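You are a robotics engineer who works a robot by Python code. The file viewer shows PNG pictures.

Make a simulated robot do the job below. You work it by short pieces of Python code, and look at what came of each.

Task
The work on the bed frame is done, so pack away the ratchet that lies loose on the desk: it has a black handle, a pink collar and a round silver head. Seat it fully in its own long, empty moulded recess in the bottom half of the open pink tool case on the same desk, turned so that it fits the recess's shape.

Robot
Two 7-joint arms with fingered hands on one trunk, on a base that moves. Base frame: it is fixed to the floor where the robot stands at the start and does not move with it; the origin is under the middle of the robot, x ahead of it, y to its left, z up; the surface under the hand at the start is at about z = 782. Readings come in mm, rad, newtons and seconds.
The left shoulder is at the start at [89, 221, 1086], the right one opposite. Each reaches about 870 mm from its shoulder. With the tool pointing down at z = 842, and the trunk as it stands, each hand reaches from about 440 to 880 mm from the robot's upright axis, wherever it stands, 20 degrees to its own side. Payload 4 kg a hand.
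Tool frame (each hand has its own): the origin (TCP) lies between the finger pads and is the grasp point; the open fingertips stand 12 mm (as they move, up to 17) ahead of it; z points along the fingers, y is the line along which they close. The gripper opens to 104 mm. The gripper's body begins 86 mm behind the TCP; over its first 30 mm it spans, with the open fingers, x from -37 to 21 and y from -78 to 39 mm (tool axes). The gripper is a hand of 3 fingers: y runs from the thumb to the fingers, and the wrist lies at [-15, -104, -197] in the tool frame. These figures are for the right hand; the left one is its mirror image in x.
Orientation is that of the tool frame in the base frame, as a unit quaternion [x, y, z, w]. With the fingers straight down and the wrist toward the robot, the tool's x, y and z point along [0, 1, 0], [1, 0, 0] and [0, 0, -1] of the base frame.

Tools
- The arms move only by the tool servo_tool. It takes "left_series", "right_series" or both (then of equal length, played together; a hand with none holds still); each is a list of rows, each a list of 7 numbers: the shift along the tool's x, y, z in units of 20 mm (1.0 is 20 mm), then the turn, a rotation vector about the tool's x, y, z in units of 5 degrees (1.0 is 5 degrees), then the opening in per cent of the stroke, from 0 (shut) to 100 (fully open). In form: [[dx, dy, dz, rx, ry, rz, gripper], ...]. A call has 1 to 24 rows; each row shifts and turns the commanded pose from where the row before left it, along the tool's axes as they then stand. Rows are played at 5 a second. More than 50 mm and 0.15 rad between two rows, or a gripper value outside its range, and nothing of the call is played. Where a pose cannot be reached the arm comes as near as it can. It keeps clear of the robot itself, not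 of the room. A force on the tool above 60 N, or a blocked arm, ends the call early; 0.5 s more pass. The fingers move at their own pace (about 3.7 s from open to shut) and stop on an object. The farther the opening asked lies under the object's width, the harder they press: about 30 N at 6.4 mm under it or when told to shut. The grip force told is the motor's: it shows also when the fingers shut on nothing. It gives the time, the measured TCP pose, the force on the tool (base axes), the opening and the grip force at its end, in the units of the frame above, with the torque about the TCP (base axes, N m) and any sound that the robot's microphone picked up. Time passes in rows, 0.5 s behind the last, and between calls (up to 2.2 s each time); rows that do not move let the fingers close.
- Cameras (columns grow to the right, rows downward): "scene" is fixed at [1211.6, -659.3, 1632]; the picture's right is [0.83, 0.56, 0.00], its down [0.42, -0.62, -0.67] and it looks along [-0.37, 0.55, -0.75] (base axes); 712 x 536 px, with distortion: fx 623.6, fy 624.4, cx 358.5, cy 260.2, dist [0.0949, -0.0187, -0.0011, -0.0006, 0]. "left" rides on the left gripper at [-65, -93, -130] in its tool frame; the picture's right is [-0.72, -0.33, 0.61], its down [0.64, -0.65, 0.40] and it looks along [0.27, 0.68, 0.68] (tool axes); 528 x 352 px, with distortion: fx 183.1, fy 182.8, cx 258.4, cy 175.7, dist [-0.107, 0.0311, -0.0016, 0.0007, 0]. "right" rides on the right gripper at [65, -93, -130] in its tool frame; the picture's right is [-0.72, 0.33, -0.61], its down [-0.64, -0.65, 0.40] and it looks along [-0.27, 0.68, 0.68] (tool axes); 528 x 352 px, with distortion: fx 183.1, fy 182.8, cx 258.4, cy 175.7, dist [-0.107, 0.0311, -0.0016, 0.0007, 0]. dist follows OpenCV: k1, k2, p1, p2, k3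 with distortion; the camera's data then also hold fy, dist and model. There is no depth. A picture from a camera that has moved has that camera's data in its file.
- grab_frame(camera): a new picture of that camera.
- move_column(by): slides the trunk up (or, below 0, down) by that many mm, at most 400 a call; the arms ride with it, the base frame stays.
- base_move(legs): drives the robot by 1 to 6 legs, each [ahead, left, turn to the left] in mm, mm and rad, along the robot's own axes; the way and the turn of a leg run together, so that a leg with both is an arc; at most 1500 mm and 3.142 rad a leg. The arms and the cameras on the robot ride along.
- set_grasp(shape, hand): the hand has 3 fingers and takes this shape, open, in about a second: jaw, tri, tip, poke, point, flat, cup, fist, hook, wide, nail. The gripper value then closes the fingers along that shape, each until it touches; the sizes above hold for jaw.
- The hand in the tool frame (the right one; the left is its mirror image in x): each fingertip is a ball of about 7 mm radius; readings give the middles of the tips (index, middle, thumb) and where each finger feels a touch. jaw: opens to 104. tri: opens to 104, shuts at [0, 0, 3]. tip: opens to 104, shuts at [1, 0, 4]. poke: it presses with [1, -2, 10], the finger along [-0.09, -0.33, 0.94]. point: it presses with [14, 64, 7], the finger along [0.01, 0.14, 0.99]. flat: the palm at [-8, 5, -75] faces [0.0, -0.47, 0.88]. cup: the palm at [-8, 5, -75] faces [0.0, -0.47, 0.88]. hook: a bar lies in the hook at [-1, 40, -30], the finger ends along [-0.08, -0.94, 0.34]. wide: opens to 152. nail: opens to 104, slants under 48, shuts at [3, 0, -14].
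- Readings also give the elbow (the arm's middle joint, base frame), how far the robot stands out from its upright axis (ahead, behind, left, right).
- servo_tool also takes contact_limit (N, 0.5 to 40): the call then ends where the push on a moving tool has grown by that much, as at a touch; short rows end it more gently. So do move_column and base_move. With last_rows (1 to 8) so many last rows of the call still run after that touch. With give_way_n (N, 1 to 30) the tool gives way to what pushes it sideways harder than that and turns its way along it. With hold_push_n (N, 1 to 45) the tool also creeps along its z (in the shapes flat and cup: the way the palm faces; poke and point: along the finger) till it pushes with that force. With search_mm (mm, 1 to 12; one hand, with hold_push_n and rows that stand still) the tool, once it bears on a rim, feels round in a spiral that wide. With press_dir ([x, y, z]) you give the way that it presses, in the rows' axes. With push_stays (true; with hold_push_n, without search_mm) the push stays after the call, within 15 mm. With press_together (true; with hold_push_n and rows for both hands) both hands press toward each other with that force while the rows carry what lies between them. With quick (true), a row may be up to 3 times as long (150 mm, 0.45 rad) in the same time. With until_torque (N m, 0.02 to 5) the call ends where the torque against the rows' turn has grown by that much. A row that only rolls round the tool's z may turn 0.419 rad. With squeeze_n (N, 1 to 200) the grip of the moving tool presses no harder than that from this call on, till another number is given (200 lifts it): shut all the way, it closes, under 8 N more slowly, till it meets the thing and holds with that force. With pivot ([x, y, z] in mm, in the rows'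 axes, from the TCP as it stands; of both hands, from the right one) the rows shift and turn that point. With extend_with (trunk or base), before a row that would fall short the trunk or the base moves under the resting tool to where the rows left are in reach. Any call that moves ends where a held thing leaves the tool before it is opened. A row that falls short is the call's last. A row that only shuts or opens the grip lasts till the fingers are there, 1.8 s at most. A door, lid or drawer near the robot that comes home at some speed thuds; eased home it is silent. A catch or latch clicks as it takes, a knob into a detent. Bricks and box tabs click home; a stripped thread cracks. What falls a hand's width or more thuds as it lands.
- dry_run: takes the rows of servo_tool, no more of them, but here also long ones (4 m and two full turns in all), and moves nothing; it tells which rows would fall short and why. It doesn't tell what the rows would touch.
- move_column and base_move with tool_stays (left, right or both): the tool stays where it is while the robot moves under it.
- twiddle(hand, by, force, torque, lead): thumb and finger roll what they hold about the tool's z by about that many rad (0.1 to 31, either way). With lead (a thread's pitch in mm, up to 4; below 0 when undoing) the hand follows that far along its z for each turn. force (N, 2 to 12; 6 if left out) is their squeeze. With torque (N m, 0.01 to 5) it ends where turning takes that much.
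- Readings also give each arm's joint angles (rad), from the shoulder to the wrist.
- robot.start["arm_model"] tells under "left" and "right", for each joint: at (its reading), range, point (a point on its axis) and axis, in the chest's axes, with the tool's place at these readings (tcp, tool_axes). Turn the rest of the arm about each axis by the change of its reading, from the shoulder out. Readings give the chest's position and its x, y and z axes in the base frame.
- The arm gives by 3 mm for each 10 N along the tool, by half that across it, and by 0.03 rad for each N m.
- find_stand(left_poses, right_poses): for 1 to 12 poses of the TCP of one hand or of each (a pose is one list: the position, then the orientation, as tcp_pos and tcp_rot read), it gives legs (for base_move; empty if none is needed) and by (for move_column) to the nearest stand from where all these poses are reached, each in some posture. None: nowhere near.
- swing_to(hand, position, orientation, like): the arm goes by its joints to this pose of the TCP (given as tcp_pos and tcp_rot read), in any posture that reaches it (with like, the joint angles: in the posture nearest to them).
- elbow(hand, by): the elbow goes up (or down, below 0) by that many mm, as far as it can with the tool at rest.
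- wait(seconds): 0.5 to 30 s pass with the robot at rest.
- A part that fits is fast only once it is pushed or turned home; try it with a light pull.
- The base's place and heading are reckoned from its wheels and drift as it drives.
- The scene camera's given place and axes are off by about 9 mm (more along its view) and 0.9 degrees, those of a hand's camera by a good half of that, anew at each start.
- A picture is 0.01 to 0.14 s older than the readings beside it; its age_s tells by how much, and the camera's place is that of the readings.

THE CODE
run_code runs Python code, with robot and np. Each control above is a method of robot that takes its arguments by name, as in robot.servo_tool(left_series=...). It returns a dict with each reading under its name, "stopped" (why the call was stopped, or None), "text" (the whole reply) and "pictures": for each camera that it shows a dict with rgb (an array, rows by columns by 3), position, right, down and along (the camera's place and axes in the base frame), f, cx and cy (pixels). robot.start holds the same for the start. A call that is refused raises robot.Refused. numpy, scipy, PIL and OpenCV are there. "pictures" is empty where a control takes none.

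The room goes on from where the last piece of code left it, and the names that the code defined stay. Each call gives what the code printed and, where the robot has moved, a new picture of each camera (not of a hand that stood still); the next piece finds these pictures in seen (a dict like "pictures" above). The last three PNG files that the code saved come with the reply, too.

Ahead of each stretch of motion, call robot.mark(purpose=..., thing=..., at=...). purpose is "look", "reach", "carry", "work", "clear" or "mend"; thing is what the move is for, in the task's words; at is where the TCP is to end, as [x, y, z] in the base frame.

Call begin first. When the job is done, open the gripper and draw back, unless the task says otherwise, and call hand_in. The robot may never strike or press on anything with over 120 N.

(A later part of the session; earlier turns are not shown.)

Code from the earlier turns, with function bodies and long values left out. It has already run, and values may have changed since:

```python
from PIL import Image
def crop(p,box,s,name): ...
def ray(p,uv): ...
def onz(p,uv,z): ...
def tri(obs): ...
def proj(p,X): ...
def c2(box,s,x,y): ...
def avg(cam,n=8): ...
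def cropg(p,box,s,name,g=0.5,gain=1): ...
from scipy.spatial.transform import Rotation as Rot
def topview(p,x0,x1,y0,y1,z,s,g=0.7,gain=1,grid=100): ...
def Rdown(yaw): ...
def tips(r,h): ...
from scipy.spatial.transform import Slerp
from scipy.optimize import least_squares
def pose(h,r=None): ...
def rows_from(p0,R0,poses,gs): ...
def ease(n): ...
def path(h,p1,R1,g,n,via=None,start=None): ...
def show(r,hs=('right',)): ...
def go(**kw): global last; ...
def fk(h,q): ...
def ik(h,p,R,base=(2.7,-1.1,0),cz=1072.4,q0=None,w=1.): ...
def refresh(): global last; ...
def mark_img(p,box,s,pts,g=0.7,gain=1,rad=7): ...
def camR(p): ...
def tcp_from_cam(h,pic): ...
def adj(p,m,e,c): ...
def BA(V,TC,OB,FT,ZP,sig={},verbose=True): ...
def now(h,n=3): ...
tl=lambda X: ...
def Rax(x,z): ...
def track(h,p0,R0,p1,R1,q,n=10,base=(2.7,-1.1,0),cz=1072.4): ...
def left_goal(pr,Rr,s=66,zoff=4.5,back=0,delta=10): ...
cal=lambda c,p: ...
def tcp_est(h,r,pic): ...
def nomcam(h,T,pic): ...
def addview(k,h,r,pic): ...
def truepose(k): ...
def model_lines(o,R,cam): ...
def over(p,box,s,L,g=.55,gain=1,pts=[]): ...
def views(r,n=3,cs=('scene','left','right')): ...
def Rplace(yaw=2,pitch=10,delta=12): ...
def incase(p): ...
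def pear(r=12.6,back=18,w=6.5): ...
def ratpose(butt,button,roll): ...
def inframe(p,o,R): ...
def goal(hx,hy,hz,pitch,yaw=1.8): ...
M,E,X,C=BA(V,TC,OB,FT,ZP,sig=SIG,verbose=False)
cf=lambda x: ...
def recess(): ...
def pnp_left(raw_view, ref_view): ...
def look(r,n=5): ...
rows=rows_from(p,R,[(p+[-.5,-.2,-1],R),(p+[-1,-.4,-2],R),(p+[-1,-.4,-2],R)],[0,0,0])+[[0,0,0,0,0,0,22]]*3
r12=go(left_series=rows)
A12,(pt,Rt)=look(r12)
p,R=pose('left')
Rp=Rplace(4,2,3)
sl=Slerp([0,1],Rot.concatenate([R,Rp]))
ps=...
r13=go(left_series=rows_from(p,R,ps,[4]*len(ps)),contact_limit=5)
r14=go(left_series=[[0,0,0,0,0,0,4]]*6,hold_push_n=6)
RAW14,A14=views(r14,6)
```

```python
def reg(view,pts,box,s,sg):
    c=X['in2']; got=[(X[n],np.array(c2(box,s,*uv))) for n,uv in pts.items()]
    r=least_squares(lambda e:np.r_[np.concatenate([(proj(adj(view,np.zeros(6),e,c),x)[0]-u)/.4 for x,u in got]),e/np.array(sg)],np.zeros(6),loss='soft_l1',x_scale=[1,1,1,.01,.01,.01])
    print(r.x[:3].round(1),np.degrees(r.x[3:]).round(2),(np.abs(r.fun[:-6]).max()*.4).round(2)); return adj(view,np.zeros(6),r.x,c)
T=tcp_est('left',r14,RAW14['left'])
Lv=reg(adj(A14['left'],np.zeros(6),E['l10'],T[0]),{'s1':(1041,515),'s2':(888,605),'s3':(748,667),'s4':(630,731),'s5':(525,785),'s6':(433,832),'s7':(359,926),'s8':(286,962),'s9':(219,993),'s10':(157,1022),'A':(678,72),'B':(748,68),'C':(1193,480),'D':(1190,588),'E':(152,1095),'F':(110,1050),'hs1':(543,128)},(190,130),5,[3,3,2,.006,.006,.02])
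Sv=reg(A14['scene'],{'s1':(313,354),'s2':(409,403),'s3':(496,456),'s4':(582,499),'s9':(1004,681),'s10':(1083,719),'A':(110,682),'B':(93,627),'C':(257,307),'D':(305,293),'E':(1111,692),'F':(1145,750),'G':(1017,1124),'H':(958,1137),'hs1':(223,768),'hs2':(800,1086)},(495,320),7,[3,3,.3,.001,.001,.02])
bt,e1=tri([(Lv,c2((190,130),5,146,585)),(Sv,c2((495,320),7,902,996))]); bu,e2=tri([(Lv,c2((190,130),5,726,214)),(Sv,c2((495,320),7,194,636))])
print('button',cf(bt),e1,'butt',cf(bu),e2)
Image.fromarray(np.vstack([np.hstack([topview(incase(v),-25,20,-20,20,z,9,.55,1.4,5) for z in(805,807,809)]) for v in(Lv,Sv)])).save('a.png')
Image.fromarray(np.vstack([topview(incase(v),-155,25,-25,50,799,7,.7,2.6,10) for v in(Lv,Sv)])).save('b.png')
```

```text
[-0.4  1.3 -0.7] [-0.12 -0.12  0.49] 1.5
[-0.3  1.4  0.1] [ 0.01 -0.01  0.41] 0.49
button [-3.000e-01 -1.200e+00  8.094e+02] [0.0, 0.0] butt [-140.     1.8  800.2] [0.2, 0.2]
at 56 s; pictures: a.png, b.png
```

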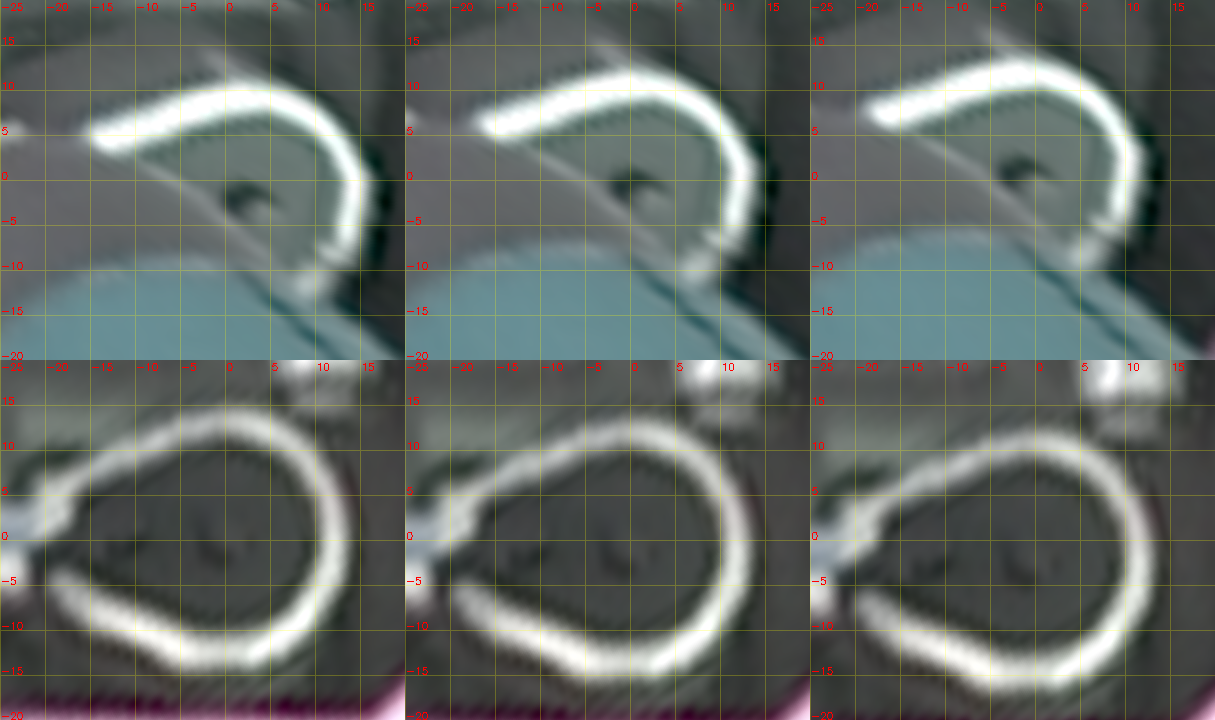

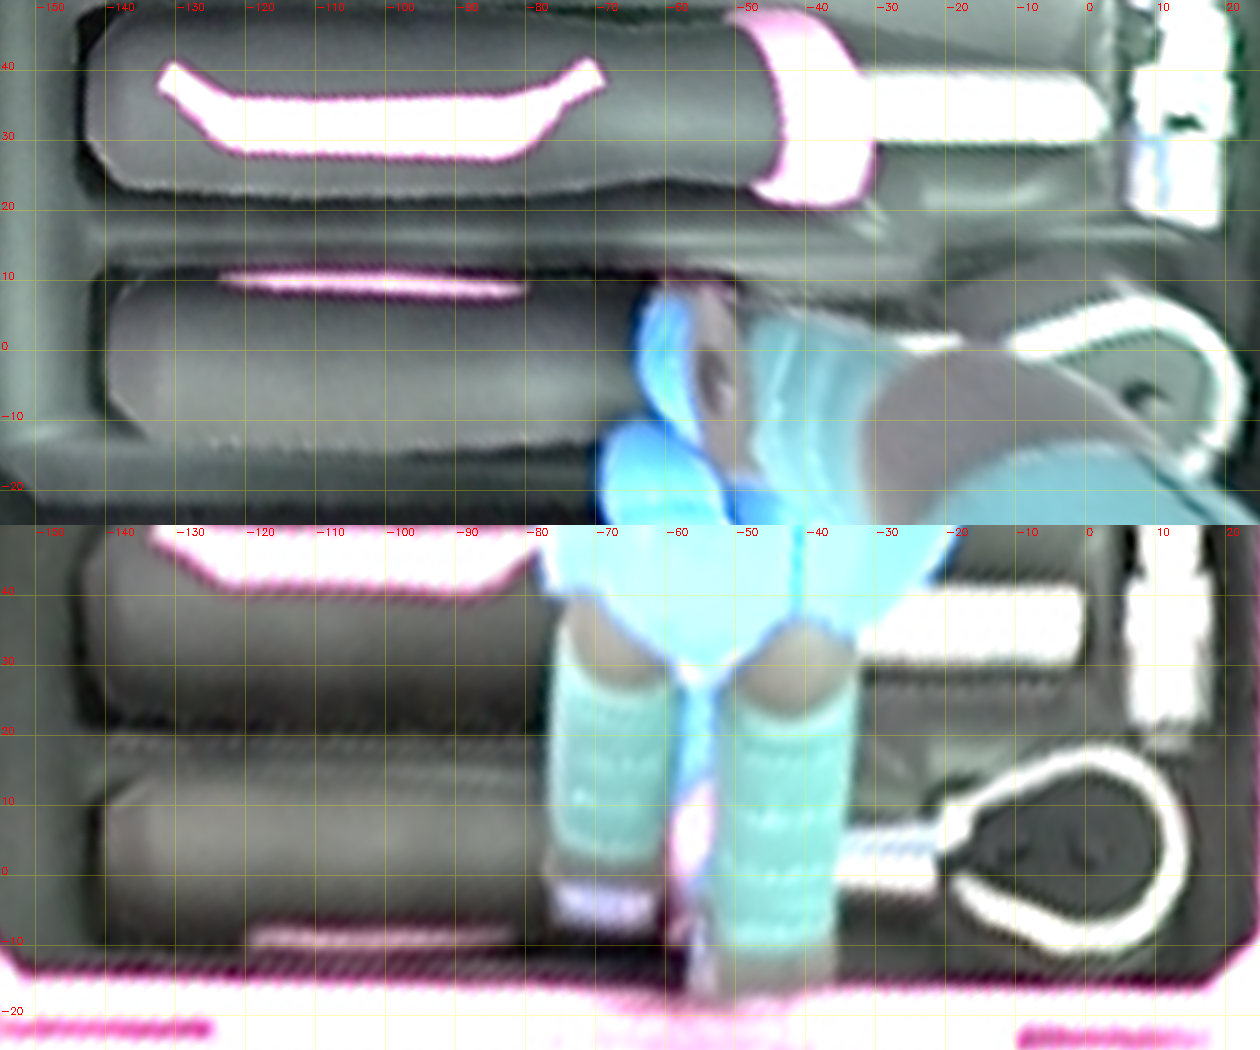

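```python
p,R=pose('left')
robot.mark(purpose='clear',thing='ratchet',at=[1205,-110,950])
rows=path('left',[1205,-110,950],None,100,12,via=p+[0,0,90])
for i in range(3): rows[i][6]=8
r15=go(left_series=rows)
RAW15,A15=views(r15,4)
cropg(A15['left'],(200,150,400,330),6,'a.png',0.55,1.2)
cropg(A15['right'],(162,95,282,205),9,'b.png',0.55,1.2)
cropg(A15['scene'],(495,345,670,500),7,'c.png',0.55,1.2)
```

```text
t 59.7 stopped None base [780.3, 162.3, -0.518] out [564.0, 341.0, 445.0, 611.0]
{'tcp_pos': [1204.5, -109.4, 945.7], 'tcp_rot': [0.999, 0.032, -0.014, 0.026], 'contact_force': [-0.2, -0.3, 0.4], 'torque': [0.0, -0.01, -0.01], 'finger_gap': 97.2, 'gripper_force': 0.1, 'shape': 'jaw', 'fingertips': [[-6.4, 58.8, 3.2], [10.4, 59.3, 3.6], [-0.4, -59.5, 1.1]], 'joint angles': [1.203, 0.803, -0.866, 1.991, 1.297, -1.213, 0.394], 'elbow': [1286.7, 309.3, 1043.1]}
at 66 s; pictures: scene, left, a.png, b.png, c.png
```

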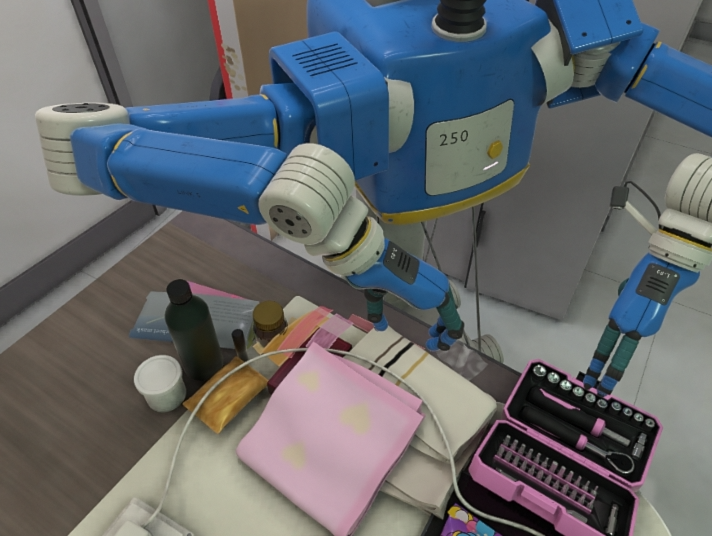

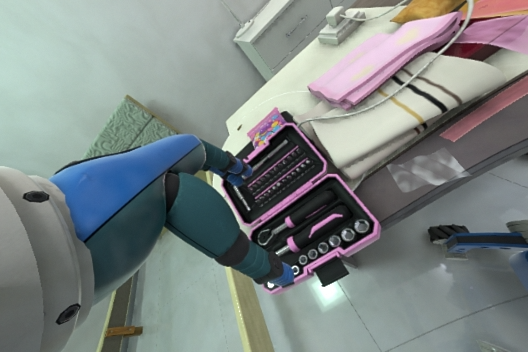

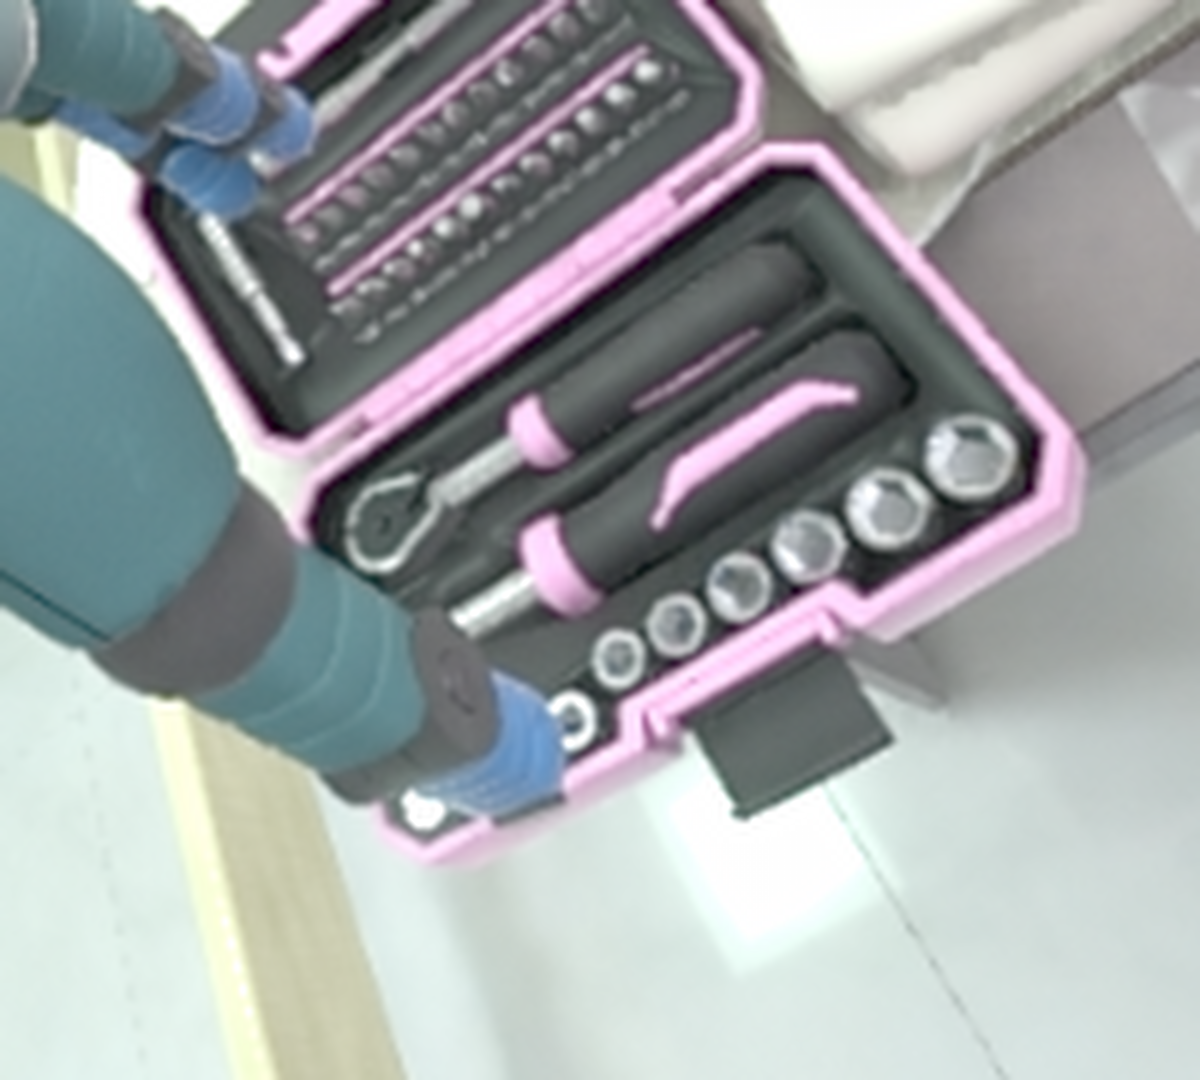

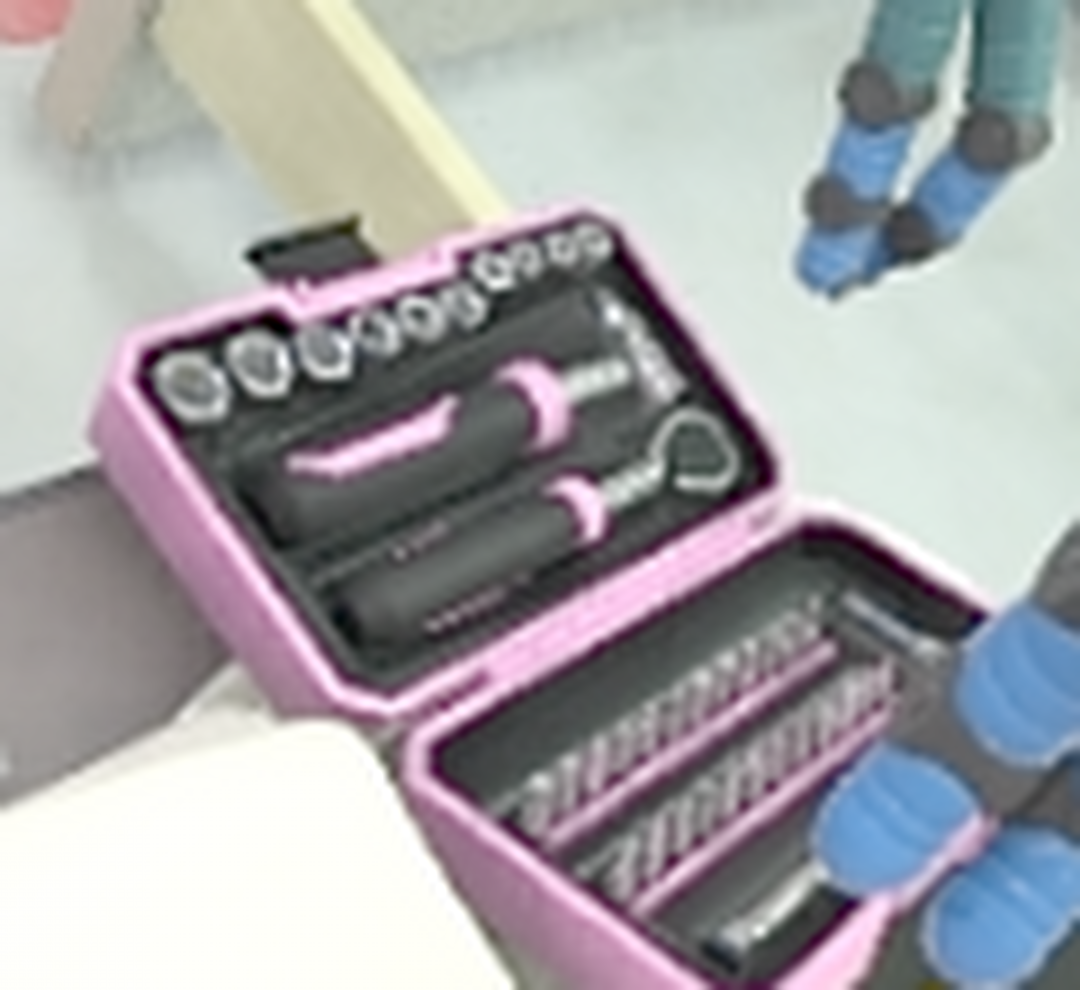

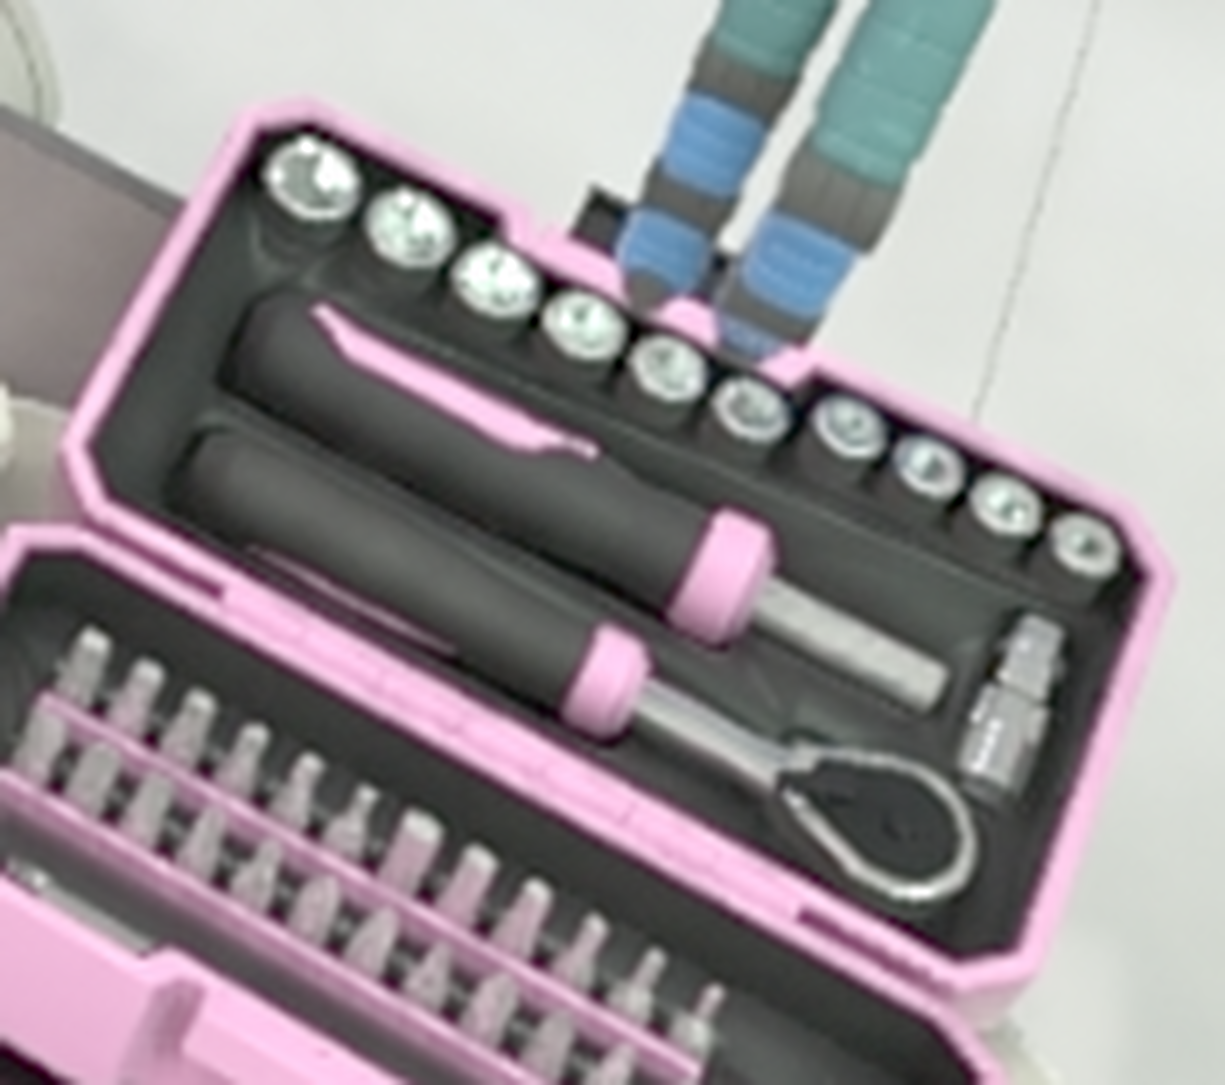

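Request:
hand_in()

```text
Handed in.
```

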